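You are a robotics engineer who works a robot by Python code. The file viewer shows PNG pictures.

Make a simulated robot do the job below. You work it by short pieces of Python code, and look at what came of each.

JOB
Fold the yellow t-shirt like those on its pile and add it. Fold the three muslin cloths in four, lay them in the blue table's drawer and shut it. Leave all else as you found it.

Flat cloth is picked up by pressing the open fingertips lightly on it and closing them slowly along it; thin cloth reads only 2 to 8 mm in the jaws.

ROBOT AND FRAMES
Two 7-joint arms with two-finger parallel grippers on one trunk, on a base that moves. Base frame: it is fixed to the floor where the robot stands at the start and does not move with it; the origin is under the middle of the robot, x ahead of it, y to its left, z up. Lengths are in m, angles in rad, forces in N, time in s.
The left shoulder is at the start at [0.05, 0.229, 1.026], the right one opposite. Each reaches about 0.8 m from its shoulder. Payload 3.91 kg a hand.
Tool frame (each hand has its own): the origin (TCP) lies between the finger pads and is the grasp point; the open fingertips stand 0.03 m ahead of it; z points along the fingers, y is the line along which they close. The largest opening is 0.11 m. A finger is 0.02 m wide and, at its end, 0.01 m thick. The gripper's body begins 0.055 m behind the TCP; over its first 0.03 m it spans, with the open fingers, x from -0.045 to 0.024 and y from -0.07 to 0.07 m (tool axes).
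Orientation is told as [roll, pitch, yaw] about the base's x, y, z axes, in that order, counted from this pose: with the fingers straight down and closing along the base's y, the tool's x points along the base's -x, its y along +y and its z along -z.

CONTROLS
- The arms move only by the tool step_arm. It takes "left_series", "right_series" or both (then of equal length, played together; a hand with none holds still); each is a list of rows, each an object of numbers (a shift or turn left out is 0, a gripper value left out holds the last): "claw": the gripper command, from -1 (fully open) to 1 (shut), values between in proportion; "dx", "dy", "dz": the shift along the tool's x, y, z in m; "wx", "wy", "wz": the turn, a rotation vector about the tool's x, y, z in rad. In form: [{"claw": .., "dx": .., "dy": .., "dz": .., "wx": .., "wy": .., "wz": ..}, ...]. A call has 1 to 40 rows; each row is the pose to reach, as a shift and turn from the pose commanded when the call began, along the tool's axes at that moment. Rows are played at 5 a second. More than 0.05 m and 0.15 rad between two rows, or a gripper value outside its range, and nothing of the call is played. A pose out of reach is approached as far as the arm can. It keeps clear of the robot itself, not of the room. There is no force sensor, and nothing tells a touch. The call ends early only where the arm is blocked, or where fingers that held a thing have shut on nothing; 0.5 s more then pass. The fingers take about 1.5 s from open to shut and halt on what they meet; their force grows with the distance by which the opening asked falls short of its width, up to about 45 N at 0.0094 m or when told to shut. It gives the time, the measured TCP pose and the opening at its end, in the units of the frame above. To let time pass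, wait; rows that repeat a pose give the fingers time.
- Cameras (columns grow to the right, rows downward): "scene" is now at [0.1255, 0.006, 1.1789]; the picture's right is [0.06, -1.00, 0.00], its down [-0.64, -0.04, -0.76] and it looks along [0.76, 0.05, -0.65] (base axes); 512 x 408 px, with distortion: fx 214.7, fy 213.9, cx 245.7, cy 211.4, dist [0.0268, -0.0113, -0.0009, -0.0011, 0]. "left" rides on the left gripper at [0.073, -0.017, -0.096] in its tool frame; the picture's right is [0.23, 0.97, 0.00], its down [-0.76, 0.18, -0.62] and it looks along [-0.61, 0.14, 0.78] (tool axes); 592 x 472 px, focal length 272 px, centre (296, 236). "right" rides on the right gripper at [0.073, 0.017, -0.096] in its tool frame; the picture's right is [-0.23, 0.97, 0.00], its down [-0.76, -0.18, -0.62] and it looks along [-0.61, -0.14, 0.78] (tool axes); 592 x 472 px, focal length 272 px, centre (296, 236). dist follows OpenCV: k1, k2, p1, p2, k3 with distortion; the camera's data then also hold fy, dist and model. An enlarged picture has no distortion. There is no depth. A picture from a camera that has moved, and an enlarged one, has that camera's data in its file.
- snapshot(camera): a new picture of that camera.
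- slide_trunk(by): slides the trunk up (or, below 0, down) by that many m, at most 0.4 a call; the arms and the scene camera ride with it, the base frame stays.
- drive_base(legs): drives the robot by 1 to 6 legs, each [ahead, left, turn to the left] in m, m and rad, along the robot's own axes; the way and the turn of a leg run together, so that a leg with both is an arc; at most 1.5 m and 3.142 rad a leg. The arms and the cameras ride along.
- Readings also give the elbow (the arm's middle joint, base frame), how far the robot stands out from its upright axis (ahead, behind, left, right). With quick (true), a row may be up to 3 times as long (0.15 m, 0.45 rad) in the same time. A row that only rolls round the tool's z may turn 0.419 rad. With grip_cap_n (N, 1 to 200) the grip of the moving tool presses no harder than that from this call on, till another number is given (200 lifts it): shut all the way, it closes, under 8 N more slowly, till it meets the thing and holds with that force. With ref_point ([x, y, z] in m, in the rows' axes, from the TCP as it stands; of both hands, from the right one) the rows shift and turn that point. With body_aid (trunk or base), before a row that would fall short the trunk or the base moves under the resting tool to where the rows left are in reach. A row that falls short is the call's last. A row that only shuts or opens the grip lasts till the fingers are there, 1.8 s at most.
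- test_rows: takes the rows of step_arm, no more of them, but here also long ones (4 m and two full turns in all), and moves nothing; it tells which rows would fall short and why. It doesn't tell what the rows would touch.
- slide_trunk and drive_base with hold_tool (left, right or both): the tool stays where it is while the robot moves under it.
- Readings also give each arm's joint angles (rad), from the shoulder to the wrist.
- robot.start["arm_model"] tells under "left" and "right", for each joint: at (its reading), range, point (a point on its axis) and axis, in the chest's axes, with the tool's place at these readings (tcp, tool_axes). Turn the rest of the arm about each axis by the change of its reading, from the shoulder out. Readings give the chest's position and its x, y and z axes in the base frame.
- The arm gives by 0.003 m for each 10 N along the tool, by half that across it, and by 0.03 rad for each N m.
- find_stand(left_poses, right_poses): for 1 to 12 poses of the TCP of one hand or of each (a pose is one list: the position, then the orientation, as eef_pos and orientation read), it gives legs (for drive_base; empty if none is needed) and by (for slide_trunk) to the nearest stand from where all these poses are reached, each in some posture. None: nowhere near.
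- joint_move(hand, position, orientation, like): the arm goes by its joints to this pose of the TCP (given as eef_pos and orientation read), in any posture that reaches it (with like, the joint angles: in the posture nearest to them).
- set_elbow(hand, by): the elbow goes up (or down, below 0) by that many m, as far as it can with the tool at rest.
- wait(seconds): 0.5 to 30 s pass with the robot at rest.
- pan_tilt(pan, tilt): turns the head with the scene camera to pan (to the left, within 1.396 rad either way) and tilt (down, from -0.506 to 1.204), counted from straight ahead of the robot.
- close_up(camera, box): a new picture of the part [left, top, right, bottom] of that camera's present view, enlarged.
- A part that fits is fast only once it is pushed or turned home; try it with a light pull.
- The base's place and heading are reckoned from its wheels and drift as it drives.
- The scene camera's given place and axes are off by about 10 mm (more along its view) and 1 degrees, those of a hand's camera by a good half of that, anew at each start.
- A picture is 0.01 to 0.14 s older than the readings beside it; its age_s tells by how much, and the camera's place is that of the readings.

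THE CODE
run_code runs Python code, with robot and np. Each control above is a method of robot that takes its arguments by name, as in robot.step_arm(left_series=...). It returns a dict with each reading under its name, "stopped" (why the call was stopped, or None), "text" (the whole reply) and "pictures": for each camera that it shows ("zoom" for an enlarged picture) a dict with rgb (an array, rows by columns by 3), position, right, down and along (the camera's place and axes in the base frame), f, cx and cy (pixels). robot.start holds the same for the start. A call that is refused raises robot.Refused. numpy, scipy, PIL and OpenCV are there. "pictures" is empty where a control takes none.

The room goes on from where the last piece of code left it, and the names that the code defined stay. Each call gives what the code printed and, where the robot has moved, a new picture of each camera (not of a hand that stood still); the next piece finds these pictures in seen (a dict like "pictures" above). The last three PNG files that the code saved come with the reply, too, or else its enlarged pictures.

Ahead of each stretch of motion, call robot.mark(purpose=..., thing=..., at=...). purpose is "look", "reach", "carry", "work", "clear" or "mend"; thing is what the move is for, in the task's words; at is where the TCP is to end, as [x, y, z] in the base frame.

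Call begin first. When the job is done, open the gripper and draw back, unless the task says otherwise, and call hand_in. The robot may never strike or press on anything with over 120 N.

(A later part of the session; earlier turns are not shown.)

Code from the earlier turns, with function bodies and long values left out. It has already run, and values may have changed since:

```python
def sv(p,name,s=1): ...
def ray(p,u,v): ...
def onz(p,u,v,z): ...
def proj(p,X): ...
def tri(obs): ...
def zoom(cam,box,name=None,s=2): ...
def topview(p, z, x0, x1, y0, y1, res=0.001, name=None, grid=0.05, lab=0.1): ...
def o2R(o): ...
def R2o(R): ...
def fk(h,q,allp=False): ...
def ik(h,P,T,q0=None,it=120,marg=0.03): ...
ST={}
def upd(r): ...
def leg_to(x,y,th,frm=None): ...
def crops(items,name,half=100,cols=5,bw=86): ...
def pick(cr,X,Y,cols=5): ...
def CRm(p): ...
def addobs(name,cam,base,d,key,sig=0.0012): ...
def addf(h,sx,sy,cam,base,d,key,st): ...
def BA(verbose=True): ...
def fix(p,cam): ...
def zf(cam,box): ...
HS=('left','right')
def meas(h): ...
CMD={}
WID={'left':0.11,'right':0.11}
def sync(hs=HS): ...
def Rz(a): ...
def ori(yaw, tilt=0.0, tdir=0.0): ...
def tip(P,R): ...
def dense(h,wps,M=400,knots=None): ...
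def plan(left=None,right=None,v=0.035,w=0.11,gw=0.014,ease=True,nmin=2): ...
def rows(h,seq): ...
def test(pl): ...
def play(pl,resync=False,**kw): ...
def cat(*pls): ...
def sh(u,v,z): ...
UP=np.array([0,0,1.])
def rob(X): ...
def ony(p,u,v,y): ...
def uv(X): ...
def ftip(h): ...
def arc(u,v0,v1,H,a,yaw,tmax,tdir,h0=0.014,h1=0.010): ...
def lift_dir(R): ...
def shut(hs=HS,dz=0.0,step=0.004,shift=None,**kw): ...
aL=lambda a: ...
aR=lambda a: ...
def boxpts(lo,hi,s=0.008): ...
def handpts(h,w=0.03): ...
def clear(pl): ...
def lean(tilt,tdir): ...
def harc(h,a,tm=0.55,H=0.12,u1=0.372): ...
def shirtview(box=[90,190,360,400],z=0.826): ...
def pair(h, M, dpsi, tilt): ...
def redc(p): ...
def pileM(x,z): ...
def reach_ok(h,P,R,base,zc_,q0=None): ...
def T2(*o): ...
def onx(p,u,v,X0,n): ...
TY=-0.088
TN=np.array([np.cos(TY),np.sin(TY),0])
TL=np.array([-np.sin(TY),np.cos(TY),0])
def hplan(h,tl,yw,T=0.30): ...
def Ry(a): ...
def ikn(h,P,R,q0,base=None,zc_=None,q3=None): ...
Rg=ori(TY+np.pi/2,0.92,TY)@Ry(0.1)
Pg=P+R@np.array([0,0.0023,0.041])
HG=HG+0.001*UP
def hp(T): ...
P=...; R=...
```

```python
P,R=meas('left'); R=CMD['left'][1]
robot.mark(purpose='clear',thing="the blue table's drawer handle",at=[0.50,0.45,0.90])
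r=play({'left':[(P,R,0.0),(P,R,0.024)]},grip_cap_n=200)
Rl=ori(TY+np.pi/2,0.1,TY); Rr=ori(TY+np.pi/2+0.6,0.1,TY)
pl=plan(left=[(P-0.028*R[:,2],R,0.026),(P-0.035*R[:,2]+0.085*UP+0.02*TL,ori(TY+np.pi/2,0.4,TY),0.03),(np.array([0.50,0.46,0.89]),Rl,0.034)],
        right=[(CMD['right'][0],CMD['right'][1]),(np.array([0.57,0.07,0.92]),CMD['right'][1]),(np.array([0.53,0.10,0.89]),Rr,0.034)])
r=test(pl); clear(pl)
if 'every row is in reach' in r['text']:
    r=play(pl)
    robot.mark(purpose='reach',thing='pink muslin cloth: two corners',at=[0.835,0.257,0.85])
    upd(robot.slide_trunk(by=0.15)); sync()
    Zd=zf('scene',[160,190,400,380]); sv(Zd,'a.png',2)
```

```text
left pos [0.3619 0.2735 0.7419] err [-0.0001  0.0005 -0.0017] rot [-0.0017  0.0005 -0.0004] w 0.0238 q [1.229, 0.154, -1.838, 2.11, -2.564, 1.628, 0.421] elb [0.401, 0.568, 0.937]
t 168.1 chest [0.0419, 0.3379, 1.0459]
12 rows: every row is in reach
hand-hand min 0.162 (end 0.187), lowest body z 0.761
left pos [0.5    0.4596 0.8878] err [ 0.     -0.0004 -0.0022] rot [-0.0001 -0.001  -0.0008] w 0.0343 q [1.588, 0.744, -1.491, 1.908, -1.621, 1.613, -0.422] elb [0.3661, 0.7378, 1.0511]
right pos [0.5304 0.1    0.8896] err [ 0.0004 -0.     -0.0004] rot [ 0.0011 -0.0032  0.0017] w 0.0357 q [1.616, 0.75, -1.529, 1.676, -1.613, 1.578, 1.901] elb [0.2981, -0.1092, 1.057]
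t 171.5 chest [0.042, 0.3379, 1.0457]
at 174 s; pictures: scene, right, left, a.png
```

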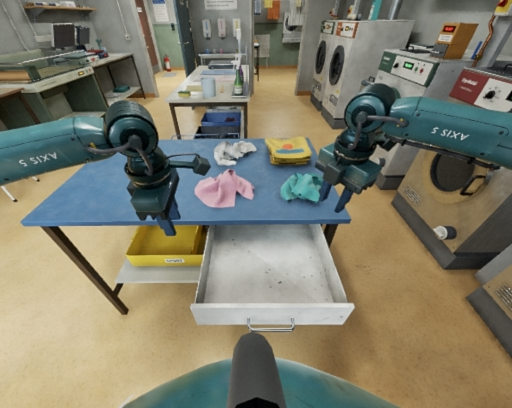

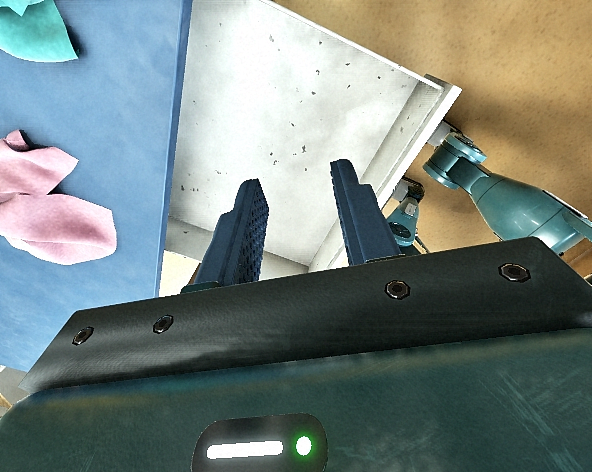

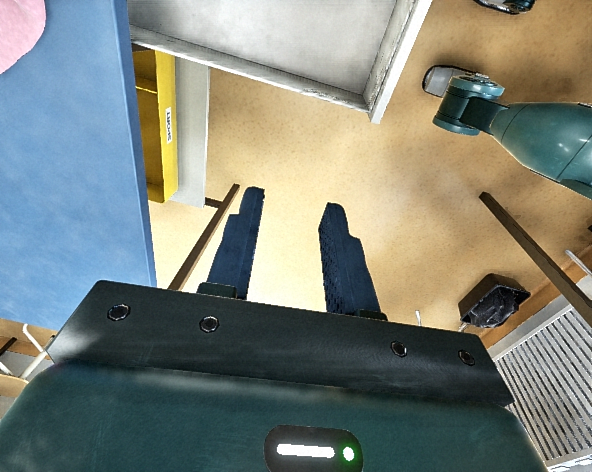

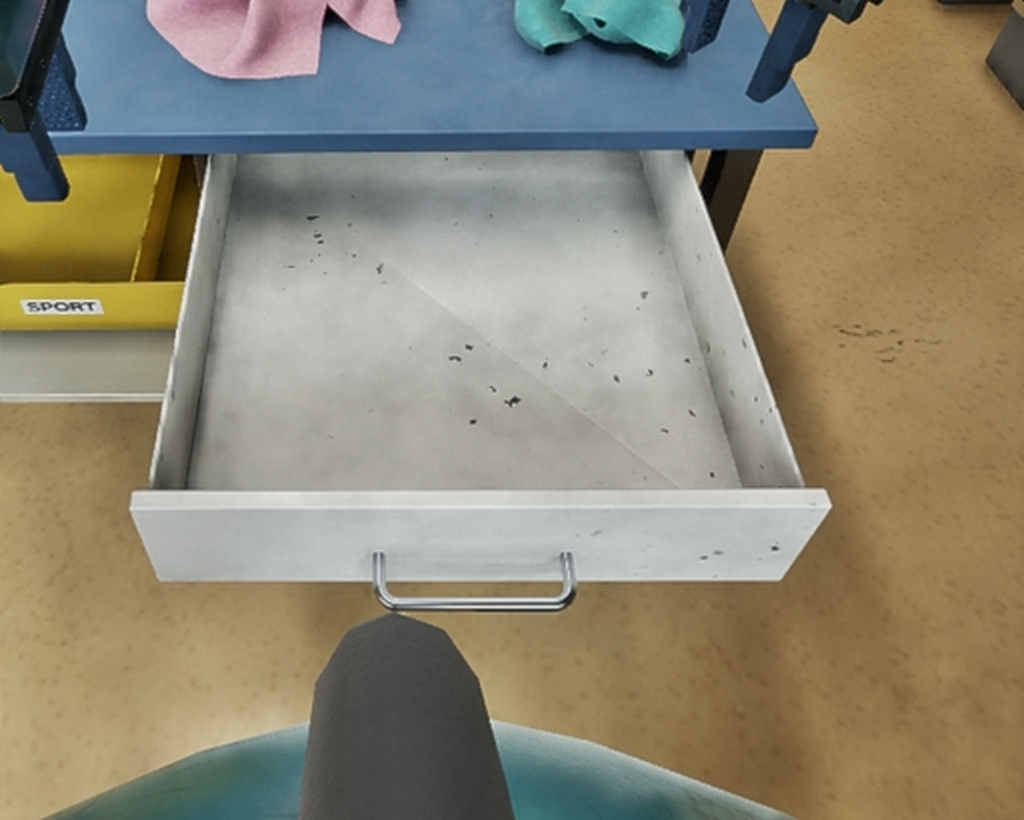

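```python
P10=dict(seen); R_=fix(P10['right'],'right'); L=fix(P10['left'],'left')
T2((Zd,513,401,2),(R_,304,151,1)); T2((Zd,313,217,2),(R_,182,188,1)); T2((Zd,644,295,2),(R_,271,37,1))
print('front top corners'); T2((Zd,130,508,2),(L,380,124,1)); T2((Zd,831,506,2),(R_,461,90,1))
for q in [(163,490),(188,488),(741,488),(803,488),(232,170),(650,170)]: print(q,onz(Zd,q[0]/2,q[1]/2,0.69),onz(Zd,q[0]/2,q[1]/2,0.775))
print('pink',onz(Zd,318/2,74/2,0.82),onz(Zd,394/2,43/2,0.82))
for base in [(0.44,0.75,-0.75),(0.45,0.74,-0.85),(0.42,0.74,-0.7)]:
    print(base,[ikn(h,P,R,ST[h+'_joint angles'],base=base,zc_=1.195,q3=-1.6) for h,P,R in [('left',[0.795,0.338,0.85],ori(0.7+np.pi/2)),('right',[0.835,0.257,0.85],ori(0.3+np.pi/2)),('right',[0.835,0.257,0.85],ori(0.3-np.pi/2))]])
```

```text
[0.5274 0.1926 0.6873] [0.0004 0.0004]
[0.732  0.3365 0.6835] [0.0004 0.0004]
[0.6176 0.0581 0.6801] [0.0002 0.0002]
front top corners
[0.422  0.4557 0.7948] [0.001 0.001]
[0.3854 0.0401 0.7867] [0.0002 0.0002]
(163, 490) [0.4823 0.4564 0.69  ] [0.4406 0.4398 0.775 ]
(188, 488) [0.482  0.4386 0.69  ] [0.4403 0.4243 0.775 ]
(741, 488) [0.4426 0.0464 0.69  ] [0.4061 0.0835 0.775 ]
(803, 488) [0.4383 0.0028 0.69  ] [0.4023 0.0457 0.775 ]
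(232, 170) [0.795 0.412 0.69 ] [0.7123 0.4012 0.775 ]
(650, 170) [0.7517 0.0109 0.69  ] [0.6747 0.0527 0.775 ]
pink [0.7761 0.3228 0.82  ] [0.8116 0.2524 0.82  ]
(0.44, 0.75, -0.75) [(array([ 1.2755, -0.1856, -1.6001,  0.662 , -1.7728,  1.3594,  0.7527]), np.float64(6.75269420389346e-07)), (array([ 1.3101, -0.1421, -1.5999,  0.172 , -1.6246,  1.3181,  0.8456]), np.float64(1.862300833111119e-05)), (array([ 1.3099, -0.1494, -1.5999,  0.1577, -1.6228,  1.3177,  3.98  ]), np.float64(9.976517967601975e-06))]
(0.45, 0.74, -0.85) [(array([ 1.2732,  0.0479, -1.5999,  0.9859, -1.7983,  1.373 ,  0.9444]), np.float64(3.365430169312329e-07)), (array([ 1.3046, -0.2625, -1.5974,  0.1309, -1.6497,  1.3081,  0.8277]), np.float64(0.00795418343082761)), (array([ 1.3048, -0.2627, -1.5992,  0.1309, -1.6479,  1.3079,  3.9695]), np.float64(0.008009226828815165))]
(0.42, 0.74, -0.7) [(array([ 1.2769, -0.2415, -1.6001,  0.559 , -1.7605,  1.3525,  0.6549]), np.float64(9.399723251404372e-07)), (array([ 1.3109, -0.1438, -1.5997,  0.1318, -1.6147,  1.3157,  0.8558]), np.float64(0.0007693812351715406)), (array([ 1.3109, -0.1443, -1.5997,  0.1312, -1.6147,  1.3157,  3.9973]), np.float64(0.0008278300972002719))]
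at 174 s; pictures: none, as the robot has not moved
```

```python
def go(*poses,hold=None):
    legs=[]; frm=list(ST['robot x, y, heading'])
    for p in poses: legs.append(leg_to(*p,frm=frm)); frm=list(p)
    r=upd(robot.drive_base(legs=legs,**({'hold_tool':hold} if hold else {}))); sync()
    print(r['stopped'],r['robot x, y, heading'],'t',r['t']); return r
r=go((0.17,0.72,-0.3),(0.455,0.755,-0.70))
Zk=zf('scene',[150,190,330,333]); sv(Zk,'a.png',2)
```

```text
None [0.462, 0.7449, -0.73] t 179.9
at 180 s; pictures: scene, right, left, a.png
```

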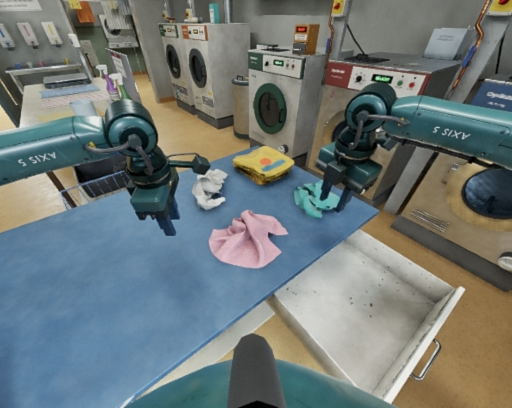

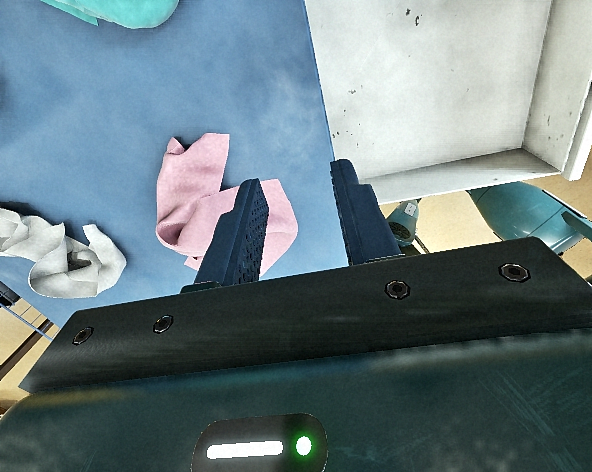

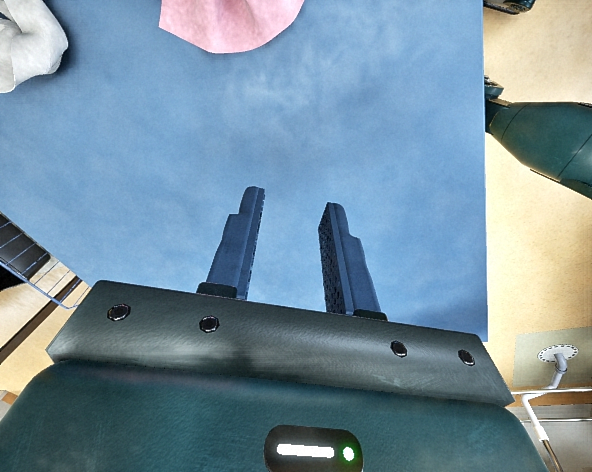

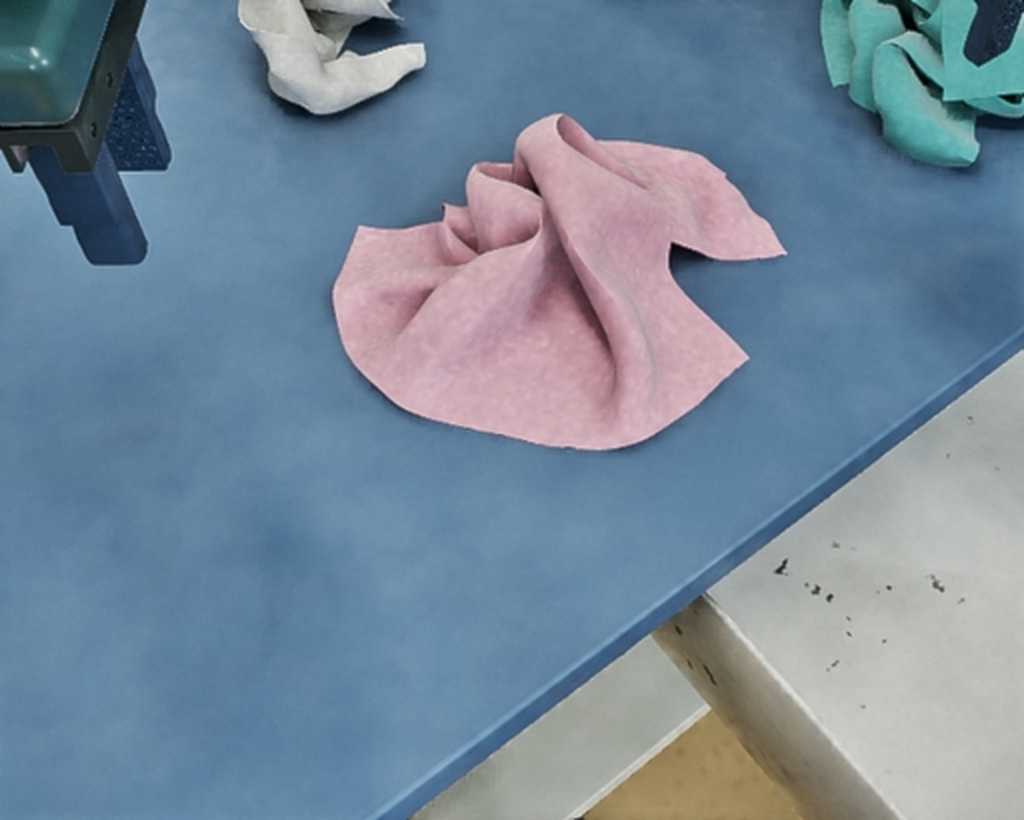

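```python
def corner(p,t,e1,e2,s=2,z=0.820):
    X=onz(p,t[0]/s,t[1]/s,z); a=onz(p,e1[0]/s,e1[1]/s,z)-X; b=onz(p,e2[0]/s,e2[1]/s,z)-X
    a/=np.linalg.norm(a); b/=np.linalg.norm(b); m=a+b; hd=np.arctan2(m[1],m[0])
    print('corner',X,'bisector',np.degrees(hd).round(),'angle',np.degrees(np.arccos(a@b)).round()); return X,hd
Cx,Ch=corner(Zk,(358,226),(336,285),(420,226)); Ax,Ah=corner(Zk,(748,358),(700,402),(700,310))
R_=fix(seen['right'],'right'); L=fix(seen['left'],'left')
T2((Zk,358,226,2),(L,158,27,1)); T2((Zk,748,358,2),(R_,278,180,1))
def hv(a): return np.array([np.cos(a),np.sin(a),0])
def cgrasp(X,hd,w=0.030,inset=0.010): 
    g=X+hv(hd)*(inset+w/2); g[2]=0.8178; return g
gC=cgrasp(Cx,Ch); gA=cgrasp(Ax,Ah); RC=ori(Ch-np.pi/2); RA=ori(Ah+np.pi/2)
pl=plan(left=[(tip(gC+0.11*UP+[0,0.03,0],RC),RC,0.03),(tip(gC+0.035*UP,RC),RC,0.03)],right=[(tip(gA+0.11*UP,RA),RA,0.03),(tip(gA+0.035*UP,RA),RA,0.03)])
r=test(pl); c=clear(pl)
if 'every row is in reach' in r['text'] and c>0.015: r=play(pl)
```

```text
corner [0.9931 0.414  0.82  ] bisector 177.0 angle 98.0
corner [0.7755 0.3229 0.82  ] bisector 42.0 angle 101.0
[0.9935 0.4142 0.8198] [0.0004 0.0004]
[0.7773 0.3209 0.8171] [0.0005 0.0005]
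12 rows: every row is in reach
hand-hand min 0.047 (end 0.047), lowest body z 0.938
left pos [0.9681 0.4162 0.8829] err [-0.      0.001   0.0001] rot [ 0.      0.     -0.0025] w 0.0312 q [1.361, 0.166, -1.587, 0.813, -1.686, 1.393, -0.227] elb [0.897, 0.7029, 1.128]
right pos [0.7936 0.34   0.8826] err [-0.0006  0.0005 -0.0002] rot [ 0.0013 -0.0015  0.0018] w 0.0297 q [1.375, 0.344, -1.66, 1.319, -1.712, 1.375, 1.108] elb [0.5051, 0.282, 1.133]
t 183.5 chest [0.4607, 0.7452, 1.193]
at 184 s; pictures: scene, right, left
```

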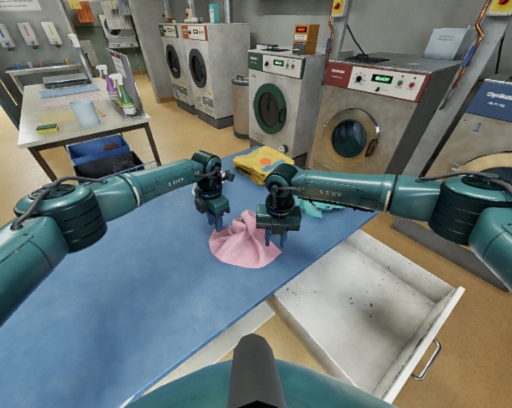

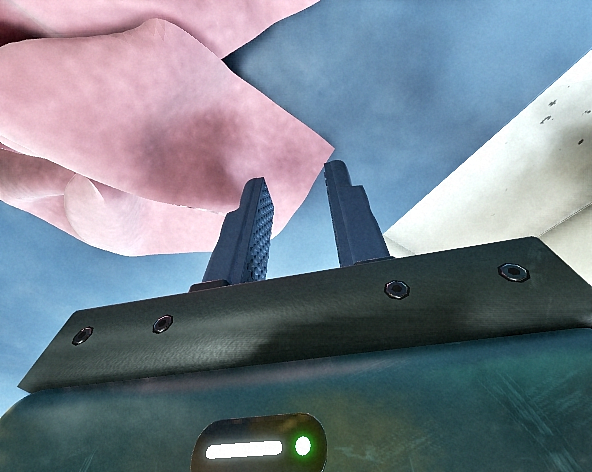

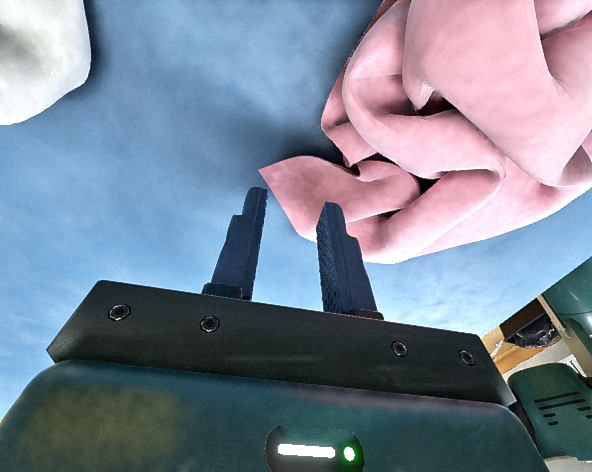

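```python
R_=fix(seen['right'],'right'); L=fix(seen['left'],'left')
Cx2=onz(L,259,170,0.820); Ax2=onz(R_,335,149,0.820); print(Cx2,Ax2)
gC=cgrasp(Cx2,Ch); gA=cgrasp(Ax2,Ah); gC[2]=gA[2]=0.8172
pl=plan(left=[(tip(gC+0.012*UP,RC),RC),(tip(gC,RC),RC)],right=[(tip(gA+0.012*UP,RA),RA),(tip(gA,RA),RA)],v=0.010)
r=play(pl)
```

```text
[0.9915 0.4126 0.82  ] [0.7786 0.3233 0.82  ]
left pos [0.9668 0.4153 0.85  ] err [0.0003 0.0015 0.0028] rot [-0.0019  0.0031 -0.0005] w 0.0302 q [1.307, 0.122, -1.599, 0.723, -1.698, 1.335, -0.267] elb [0.8861, 0.6949, 1.1118]
right pos [0.7964 0.341  0.8484] err [-0.0009  0.0011  0.0012] rot [-0.0002 -0.0028  0.0038] w 0.0297 q [1.318, 0.311, -1.681, 1.25, -1.745, 1.319, 1.084] elb [0.5099, 0.291, 1.116]
t 185.3 chest [0.4602, 0.7457, 1.1932]
at 185 s; pictures: scene, right, left
```

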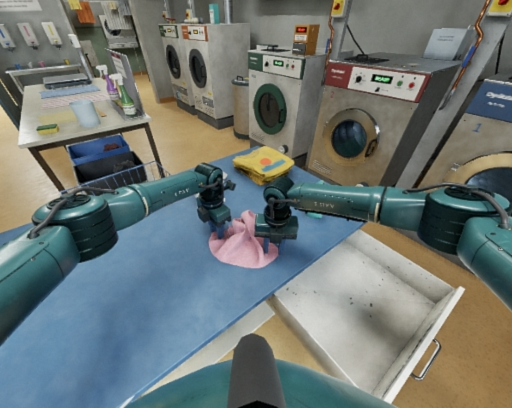

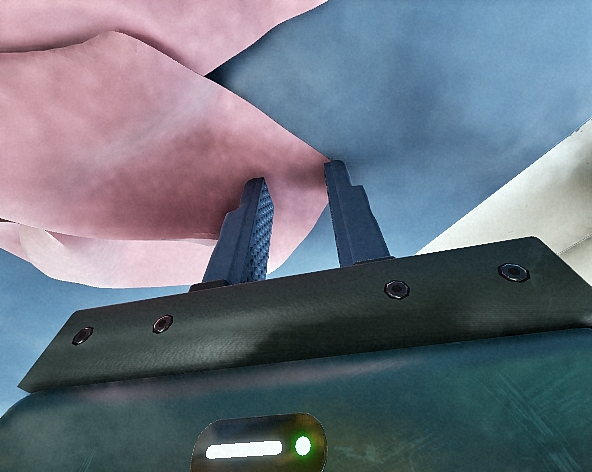

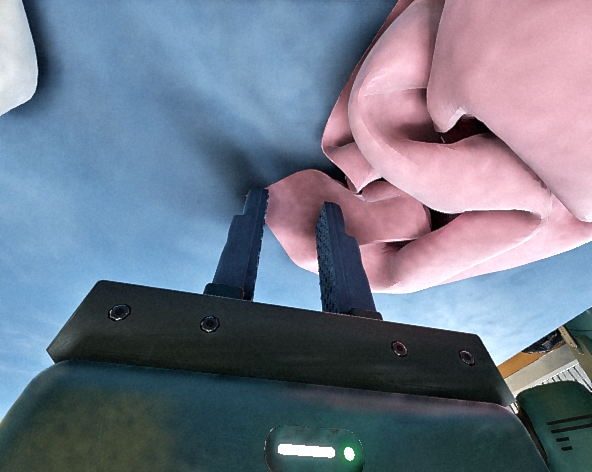

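```python
def shut(hs=HS,step=0.004,shift=None,**kw):
    n=int(np.ceil(max(WID[h] for h in hs)/step)); pl={}
    for h in hs:
        P,R=CMD[h]; s=np.zeros(3) if shift is None else np.array(shift[h])
        pl[h]=[(P+s*(k+1)/n,R,WID[h]*(1-(k+1)/n)) for k in range(n)]
    return play(pl,**kw)
def jaws(name='a.png'):
    a=zoom('right',[210,100,390,244]); b=zoom('left',[210,120,390,264]); sv(np.hstack([b['rgb'],a['rgb']]),name)
r=shut(shift={'left':0.008*hv(Ch),'right':0.008*hv(Ah)-0.0006*UP})
jaws()
```

```text
left pos [0.9589 0.415  0.85  ] err [0.0004 0.0008 0.0028] rot [-0.0039  0.0022 -0.0005] w 0.0 q [1.307, 0.134, -1.602, 0.771, -1.705, 1.335, -0.23] elb [0.8882, 0.6981, 1.1119]
right pos [0.8022 0.3457 0.8484] err [-0.0011  0.0005  0.0018] rot [-0.0042  0.0003  0.0028] w 0.002 q [1.319, 0.286, -1.681, 1.229, -1.747, 1.323, 1.089] elb [0.5169, 0.2951, 1.115]
t 187.2 chest [0.4602, 0.7456, 1.1931]
at 187 s; pictures: scene, right, left, a.png
```

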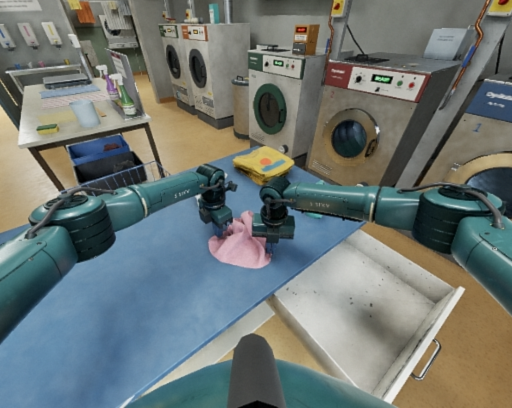

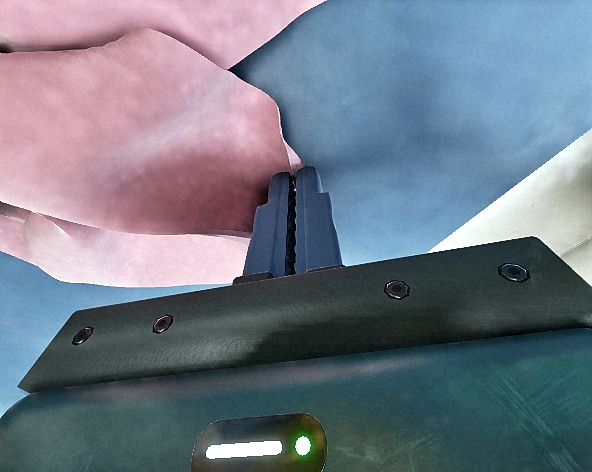

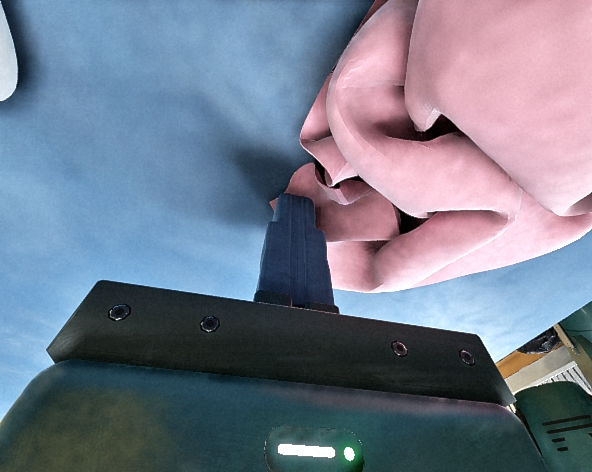

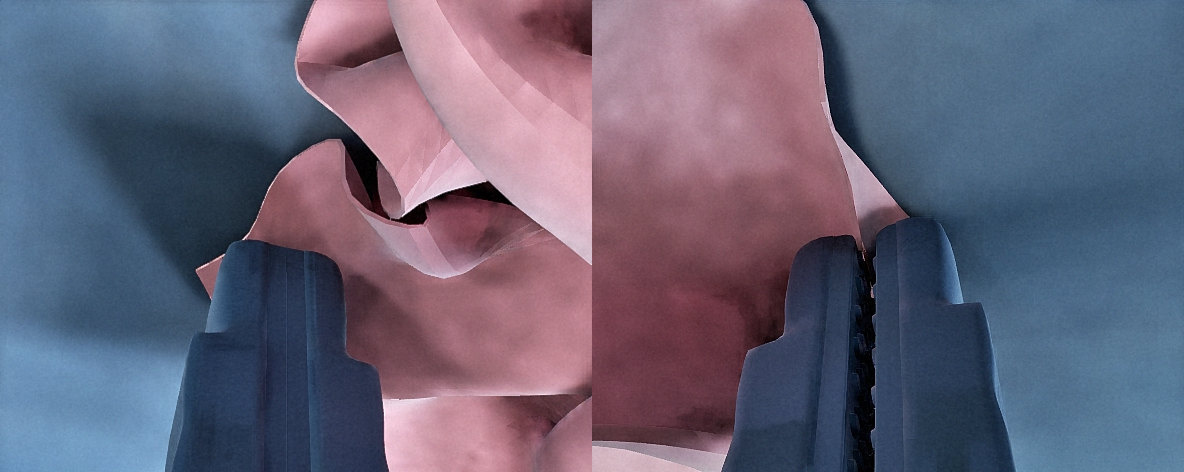

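```python
robot.mark(purpose='mend',thing='pink muslin cloth: pinch the left corner anew',at=list(map(float,CMD['left'][0])))
P,R=CMD['left']
r=play(plan(left=[(P+0.012*UP,R,0.0),(P+0.022*UP+0.012*hv(Ch),R,0.040)],v=0.012))
sv(zoom('left',[200,90,420,266]),'a.png',1.5); sv(zoom('scene',[185,200,275,272]),'b.png',2)
```

```text
left pos [0.9468 0.4167 0.8699] err [0.0003 0.0019 0.0007] rot [-0.003   0.0001 -0.0005] w 0.0398 q [1.339, 0.176, -1.602, 0.895, -1.705, 1.37, -0.152] elb [0.898, 0.7068, 1.121]
t 189.0 chest [0.4604, 0.7455, 1.193]
at 189 s; pictures: scene, left, a.png, b.png
```

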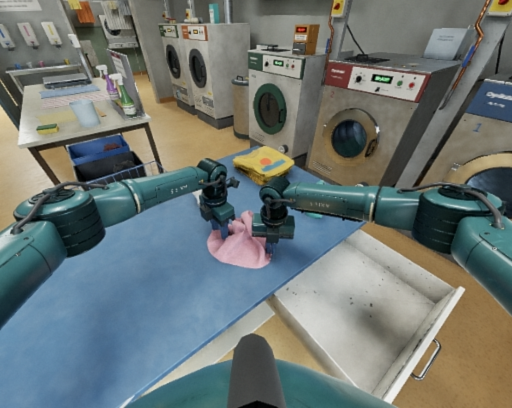

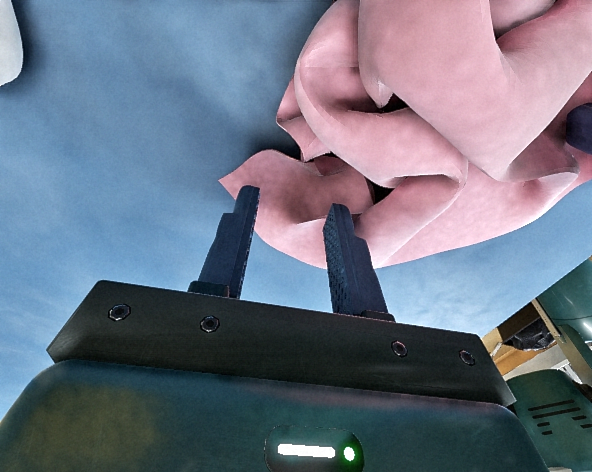

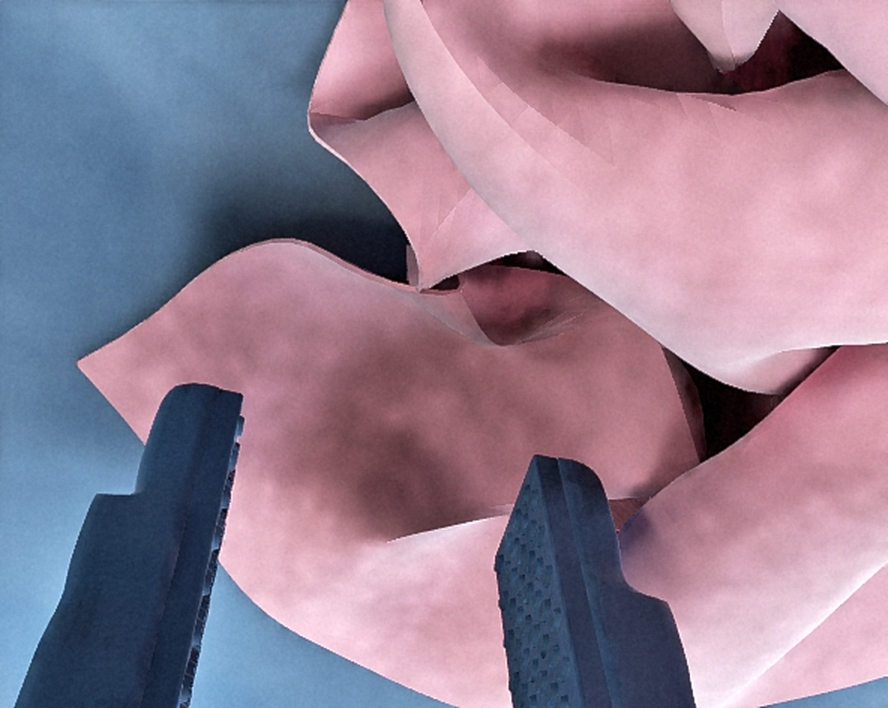

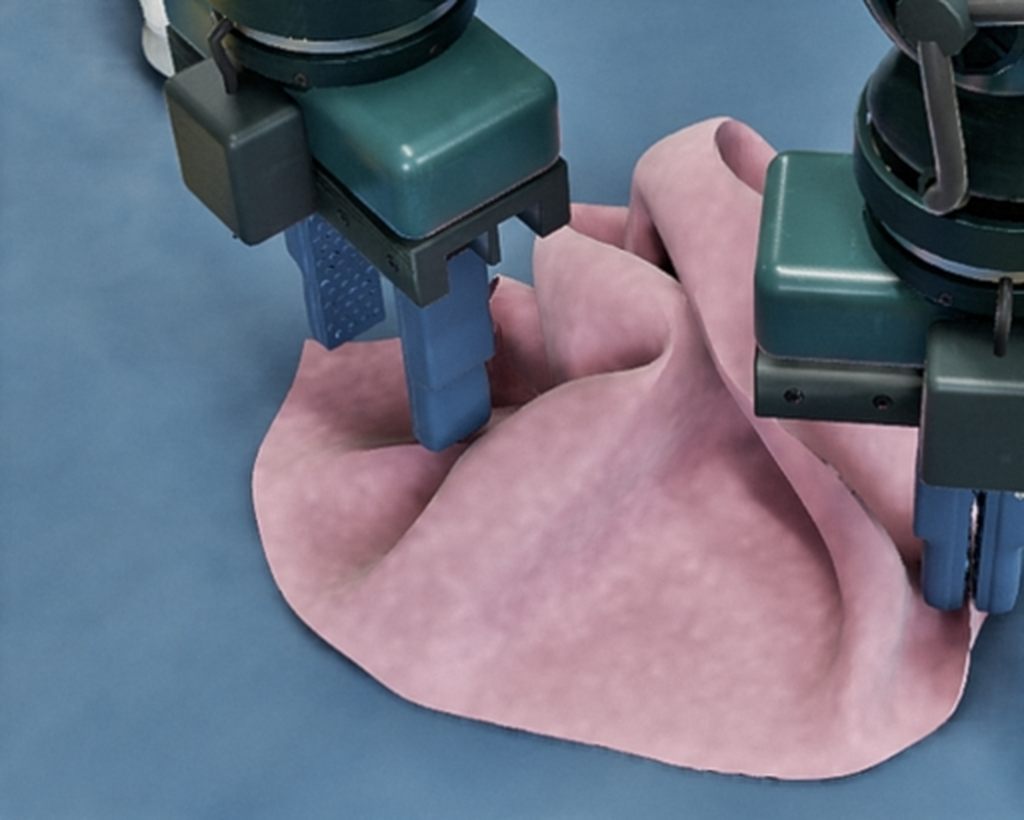

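```python
L=fix(seen['left'],'left')
Cx3=onz(L,219,180,0.820); print(Cx3)
Ch=np.radians(174); RC=ori(Ch-np.pi/2)
gC=cgrasp(Cx3,Ch,0.036,0.012); gC[2]=0.8162
r=play(plan(left=[(tip(gC+0.012*UP,RC),RC,0.036),(tip(gC,RC),RC,0.036)],v=0.010))
sv(zoom('left',[200,110,420,286]),'b.png',1)
r=shut(hs=['left'],shift={'left':-0.010*hv(Ch)})
jaws()
```

```text
[0.993  0.4174 0.82  ]
left pos [0.9634 0.4212 0.8503] err [0.0002 0.0006 0.0041] rot [-0.0044  0.0055 -0.0001] w 0.036 q [1.307, 0.161, -1.602, 0.794, -1.7, 1.335, -0.29] elb [0.8928, 0.704, 1.1122]
t 190.6 chest [0.4601, 0.7458, 1.193]
left pos [0.9722 0.4203 0.8507] err [-0.001   0.0008  0.0045] rot [-0.0028  0.0023 -0.0021] w 0.0 q [1.309, 0.141, -1.6, 0.738, -1.696, 1.333, -0.33] elb [0.889, 0.7001, 1.112]
t 192.7 chest [0.4599, 0.7458, 1.193]
at 193 s; pictures: scene, left, b.png, a.png
```

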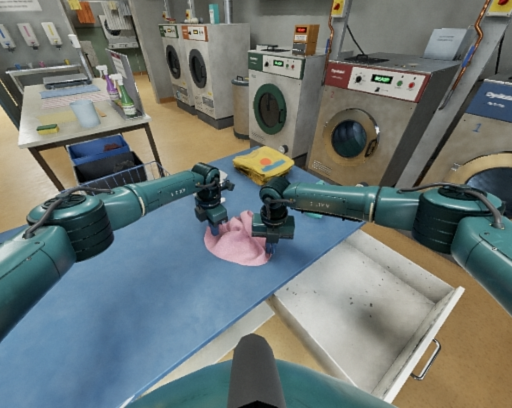

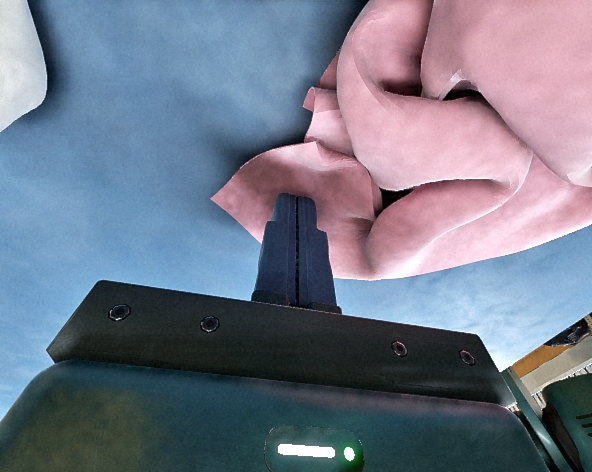

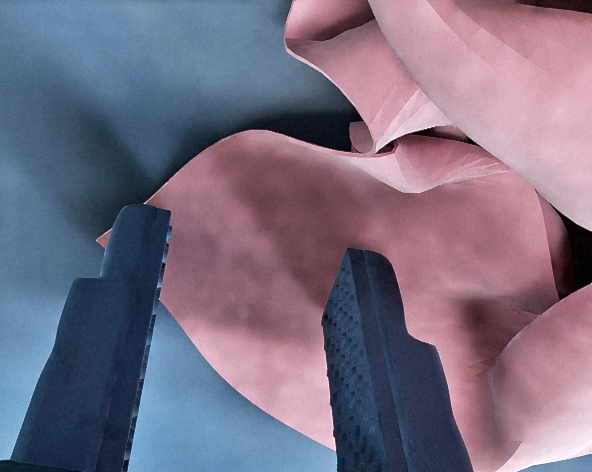

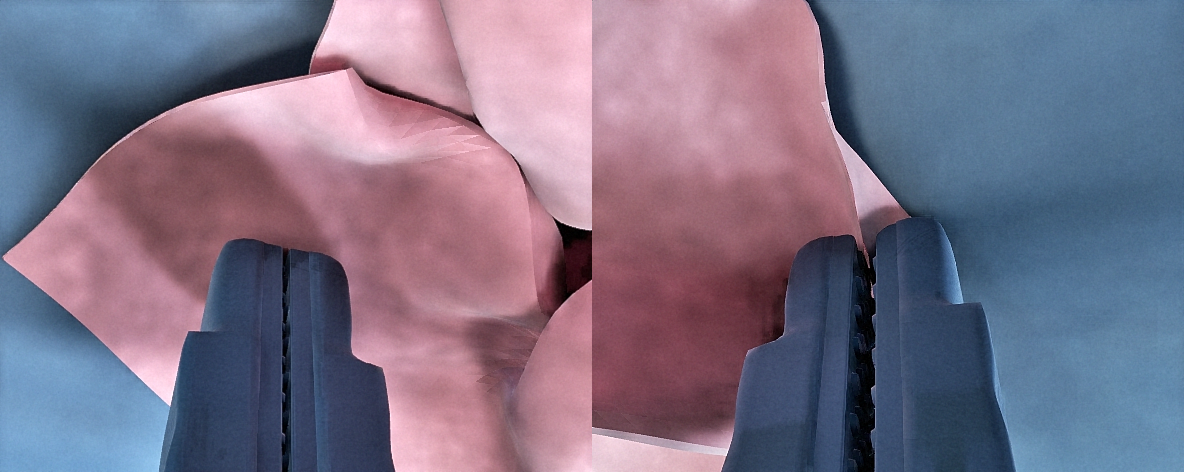

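```python
P,R=CMD['left']; dd=hv(np.radians(20))
r=play(plan(left=[(P+0.002*UP+0.032*dd,R,0.0),(P+0.018*UP+0.036*dd,R,0.0),(P+0.024*UP+0.045*dd,R,0.036)],v=0.012))
sv(zoom('left',[200,90,420,266]),'a.png',1.5); sv(zoom('scene',[175,195,265,267]),'b.png',2)
```

```text
left pos [1.0155 0.4362 0.8715] err [0.0001 0.0013 0.0013] rot [-0.001   0.0001 -0.0021] w 0.0365 q [1.346, 0.173, -1.58, 0.651, -1.669, 1.365, -0.454] elb [0.8971, 0.7061, 1.124]
t 195.5 chest [0.4605, 0.7455, 1.1929]
at 196 s; pictures: scene, left, a.png, b.png
```

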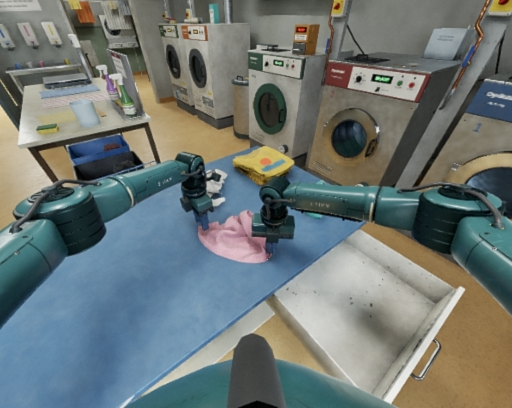

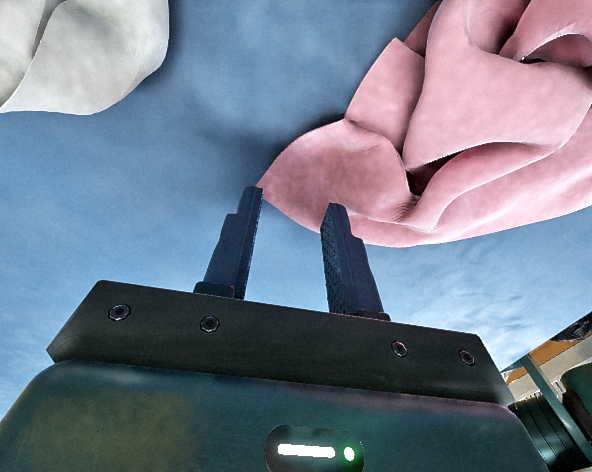

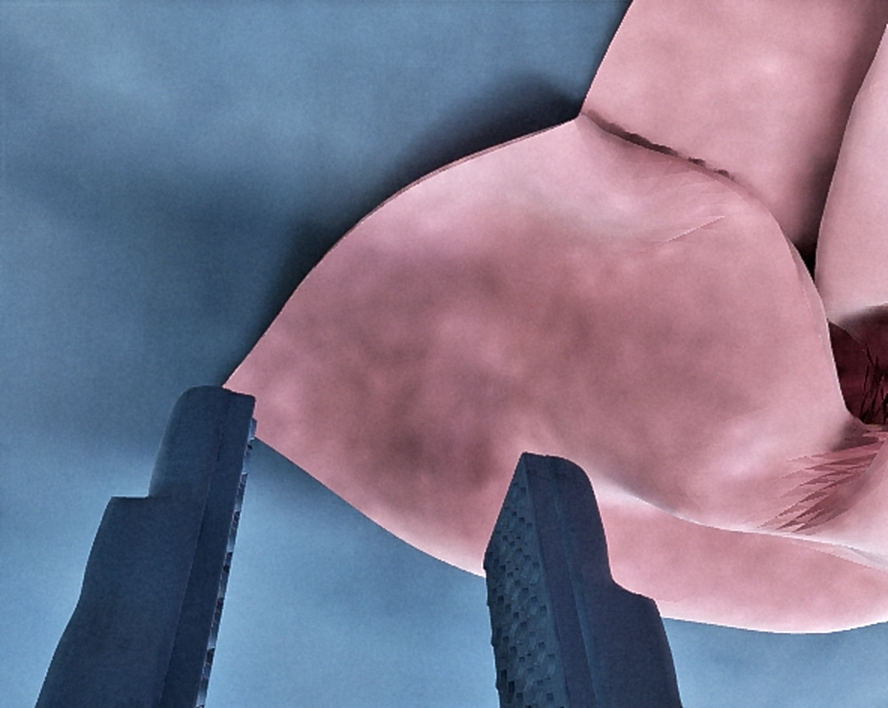

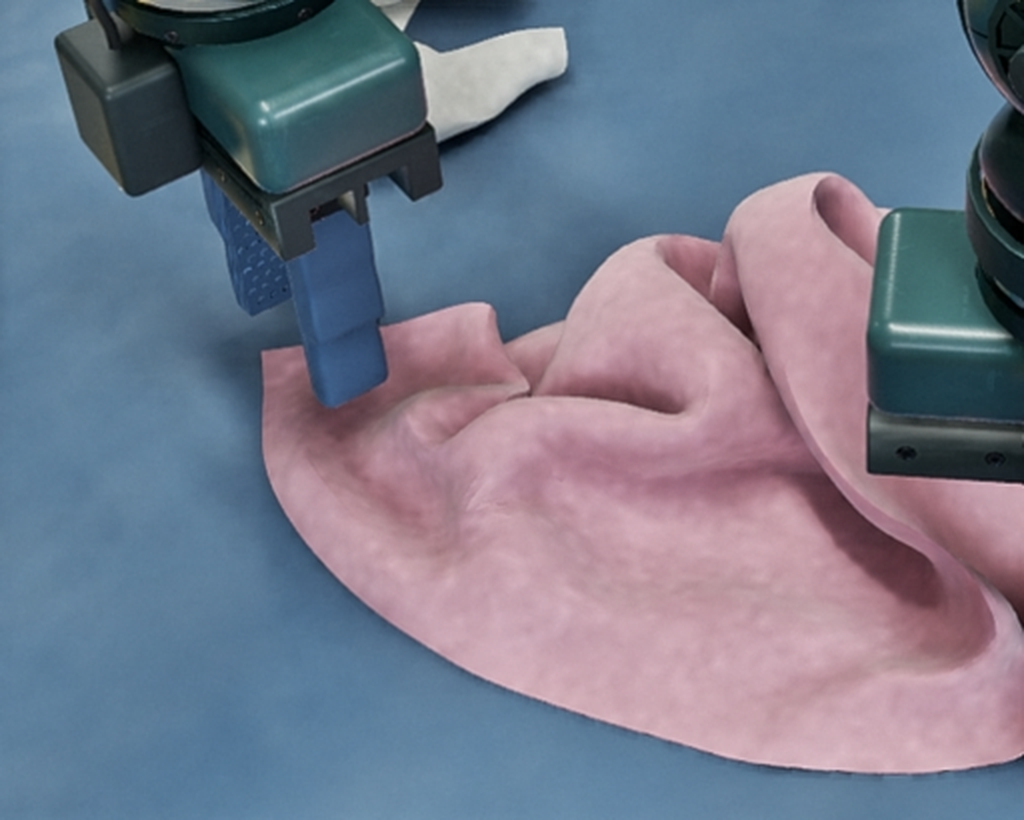

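```python
zl=zf('left',[200,90,420,266]); zs=zf('scene',[175,195,265,267])
Cx4=T2((zl,208,405,1.5),(zs,262,351,2))
corner(zl,(208,405),(290,295),(340,495),1.5,z=Cx4[2])
T2((zl,580,118,1.5),(zs,490,305,2))
```

```text
[1.0423 0.4412 0.819 ] [0.0004 0.0004]
corner [1.042  0.4409 0.819 ] bisector -166.0 angle 93.0
[0.9972 0.3876 0.8341] [0.0008 0.0008]
at 196 s; pictures: 318_zoom.png, 319_zoom.png
```

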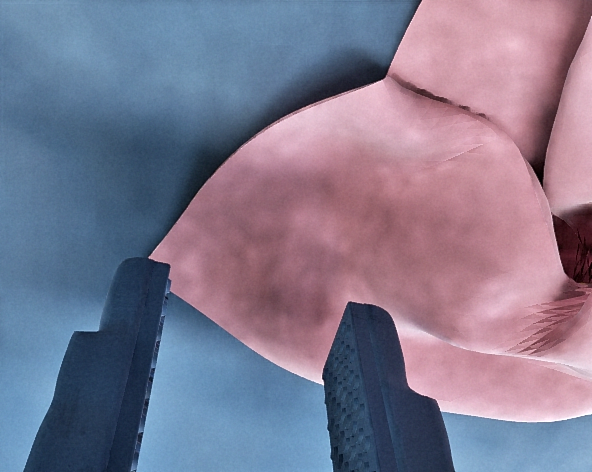

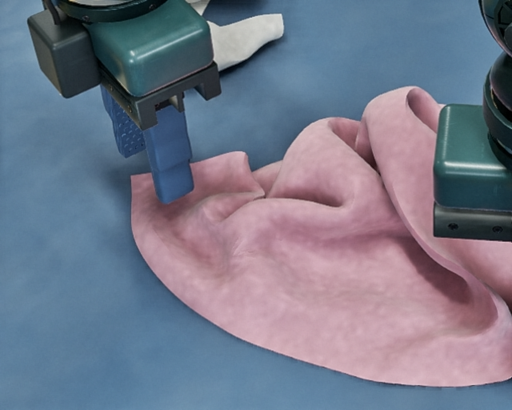

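```python
Ch=np.radians(192); RC=ori(Ch-np.pi/2)
gC=cgrasp(Cx4,Ch,0.036,0.013); gC[2]=0.8182
r=play(plan(left=[(tip(gC+0.012*UP,RC),RC,0.036),(tip(gC,RC),RC,0.036)],v=0.010))
P,R=CMD['left']
r=play({'left':[(P,R,w) for w in (0.032,0.028,0.024)]})
sv(zoom('left',[200,110,420,286]),'b.png',1.5)
```

```text
left pos [1.0118 0.4365 0.8508] err [-0.0002  0.0018  0.0026] rot [-0.0029 -0.0006 -0.0012] w 0.0365 q [1.311, 0.154, -1.581, 0.618, -1.682, 1.33, -0.148] elb [0.892, 0.7021, 1.113]
t 197.0 chest [0.4603, 0.7457, 1.193]
left pos [1.0115 0.436  0.8507] err [-0.0005  0.0013  0.0025] rot [-0.0068 -0.0015 -0.0002] w 0.0235 q [1.309, 0.154, -1.58, 0.621, -1.681, 1.326, -0.147] elb [0.8919, 0.7032, 1.113]
t 207.6 chest [0.4603, 0.7456, 1.1929]
at 208 s; pictures: scene, left, b.png
```

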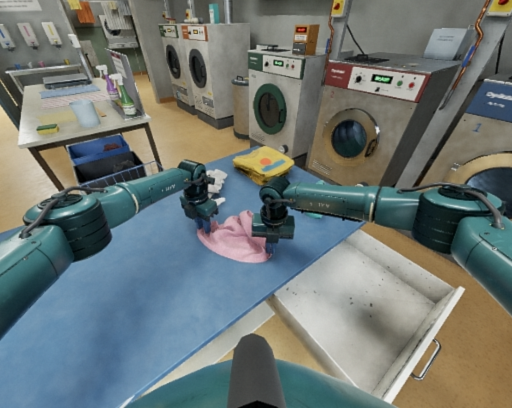

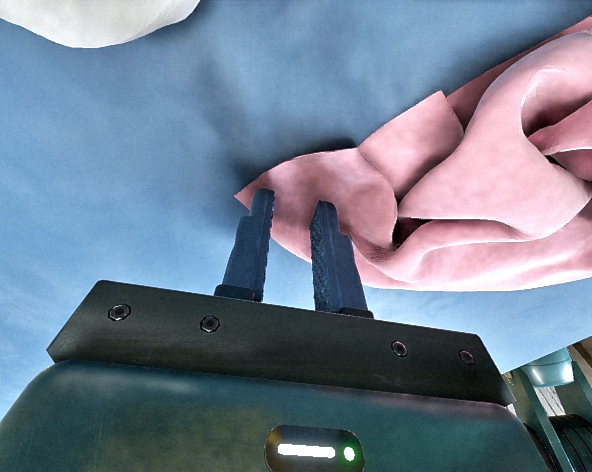

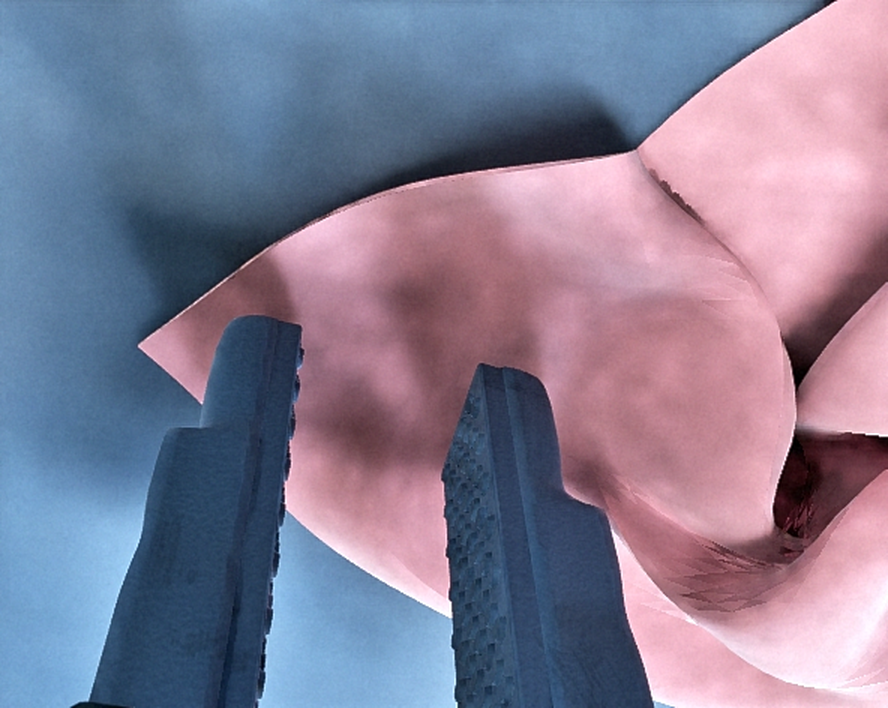

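```python
L=fix(seen['left'],'left'); print(onz(L,235,196,0.823))
P,R=CMD['left']; Cn=np.radians(150); RC=ori(Cn-np.pi/2)
g=np.array([1.047,0.443,0])+0.019*hv(Cn+np.pi/2)+0.007*hv(Cn); g[2]=0.8182
r=play(plan(left=[(P+0.014*UP,R,0.026),(tip(g+0.028*UP,RC),RC,0.034)],v=0.012))
zl=zf('left',[200,90,420,266]); zs=zf('scene',[175,195,265,267]); sv(zl,'a.png',1.5); sv(zs,'b.png',2)
```

```text
[1.0442 0.441  0.823 ]
left pos [1.0309 0.4315 0.8771] err [-0.0005  0.0015  0.0009] rot [-0.0045  0.0003  0.0038] w 0.0325 q [1.358, 0.098, -1.573, 0.471, -1.646, 1.37, -0.977] elb [0.8841, 0.687, 1.1277]
t 209.9 chest [0.4605, 0.7455, 1.1929]
at 210 s; pictures: scene, left, a.png, b.png
```

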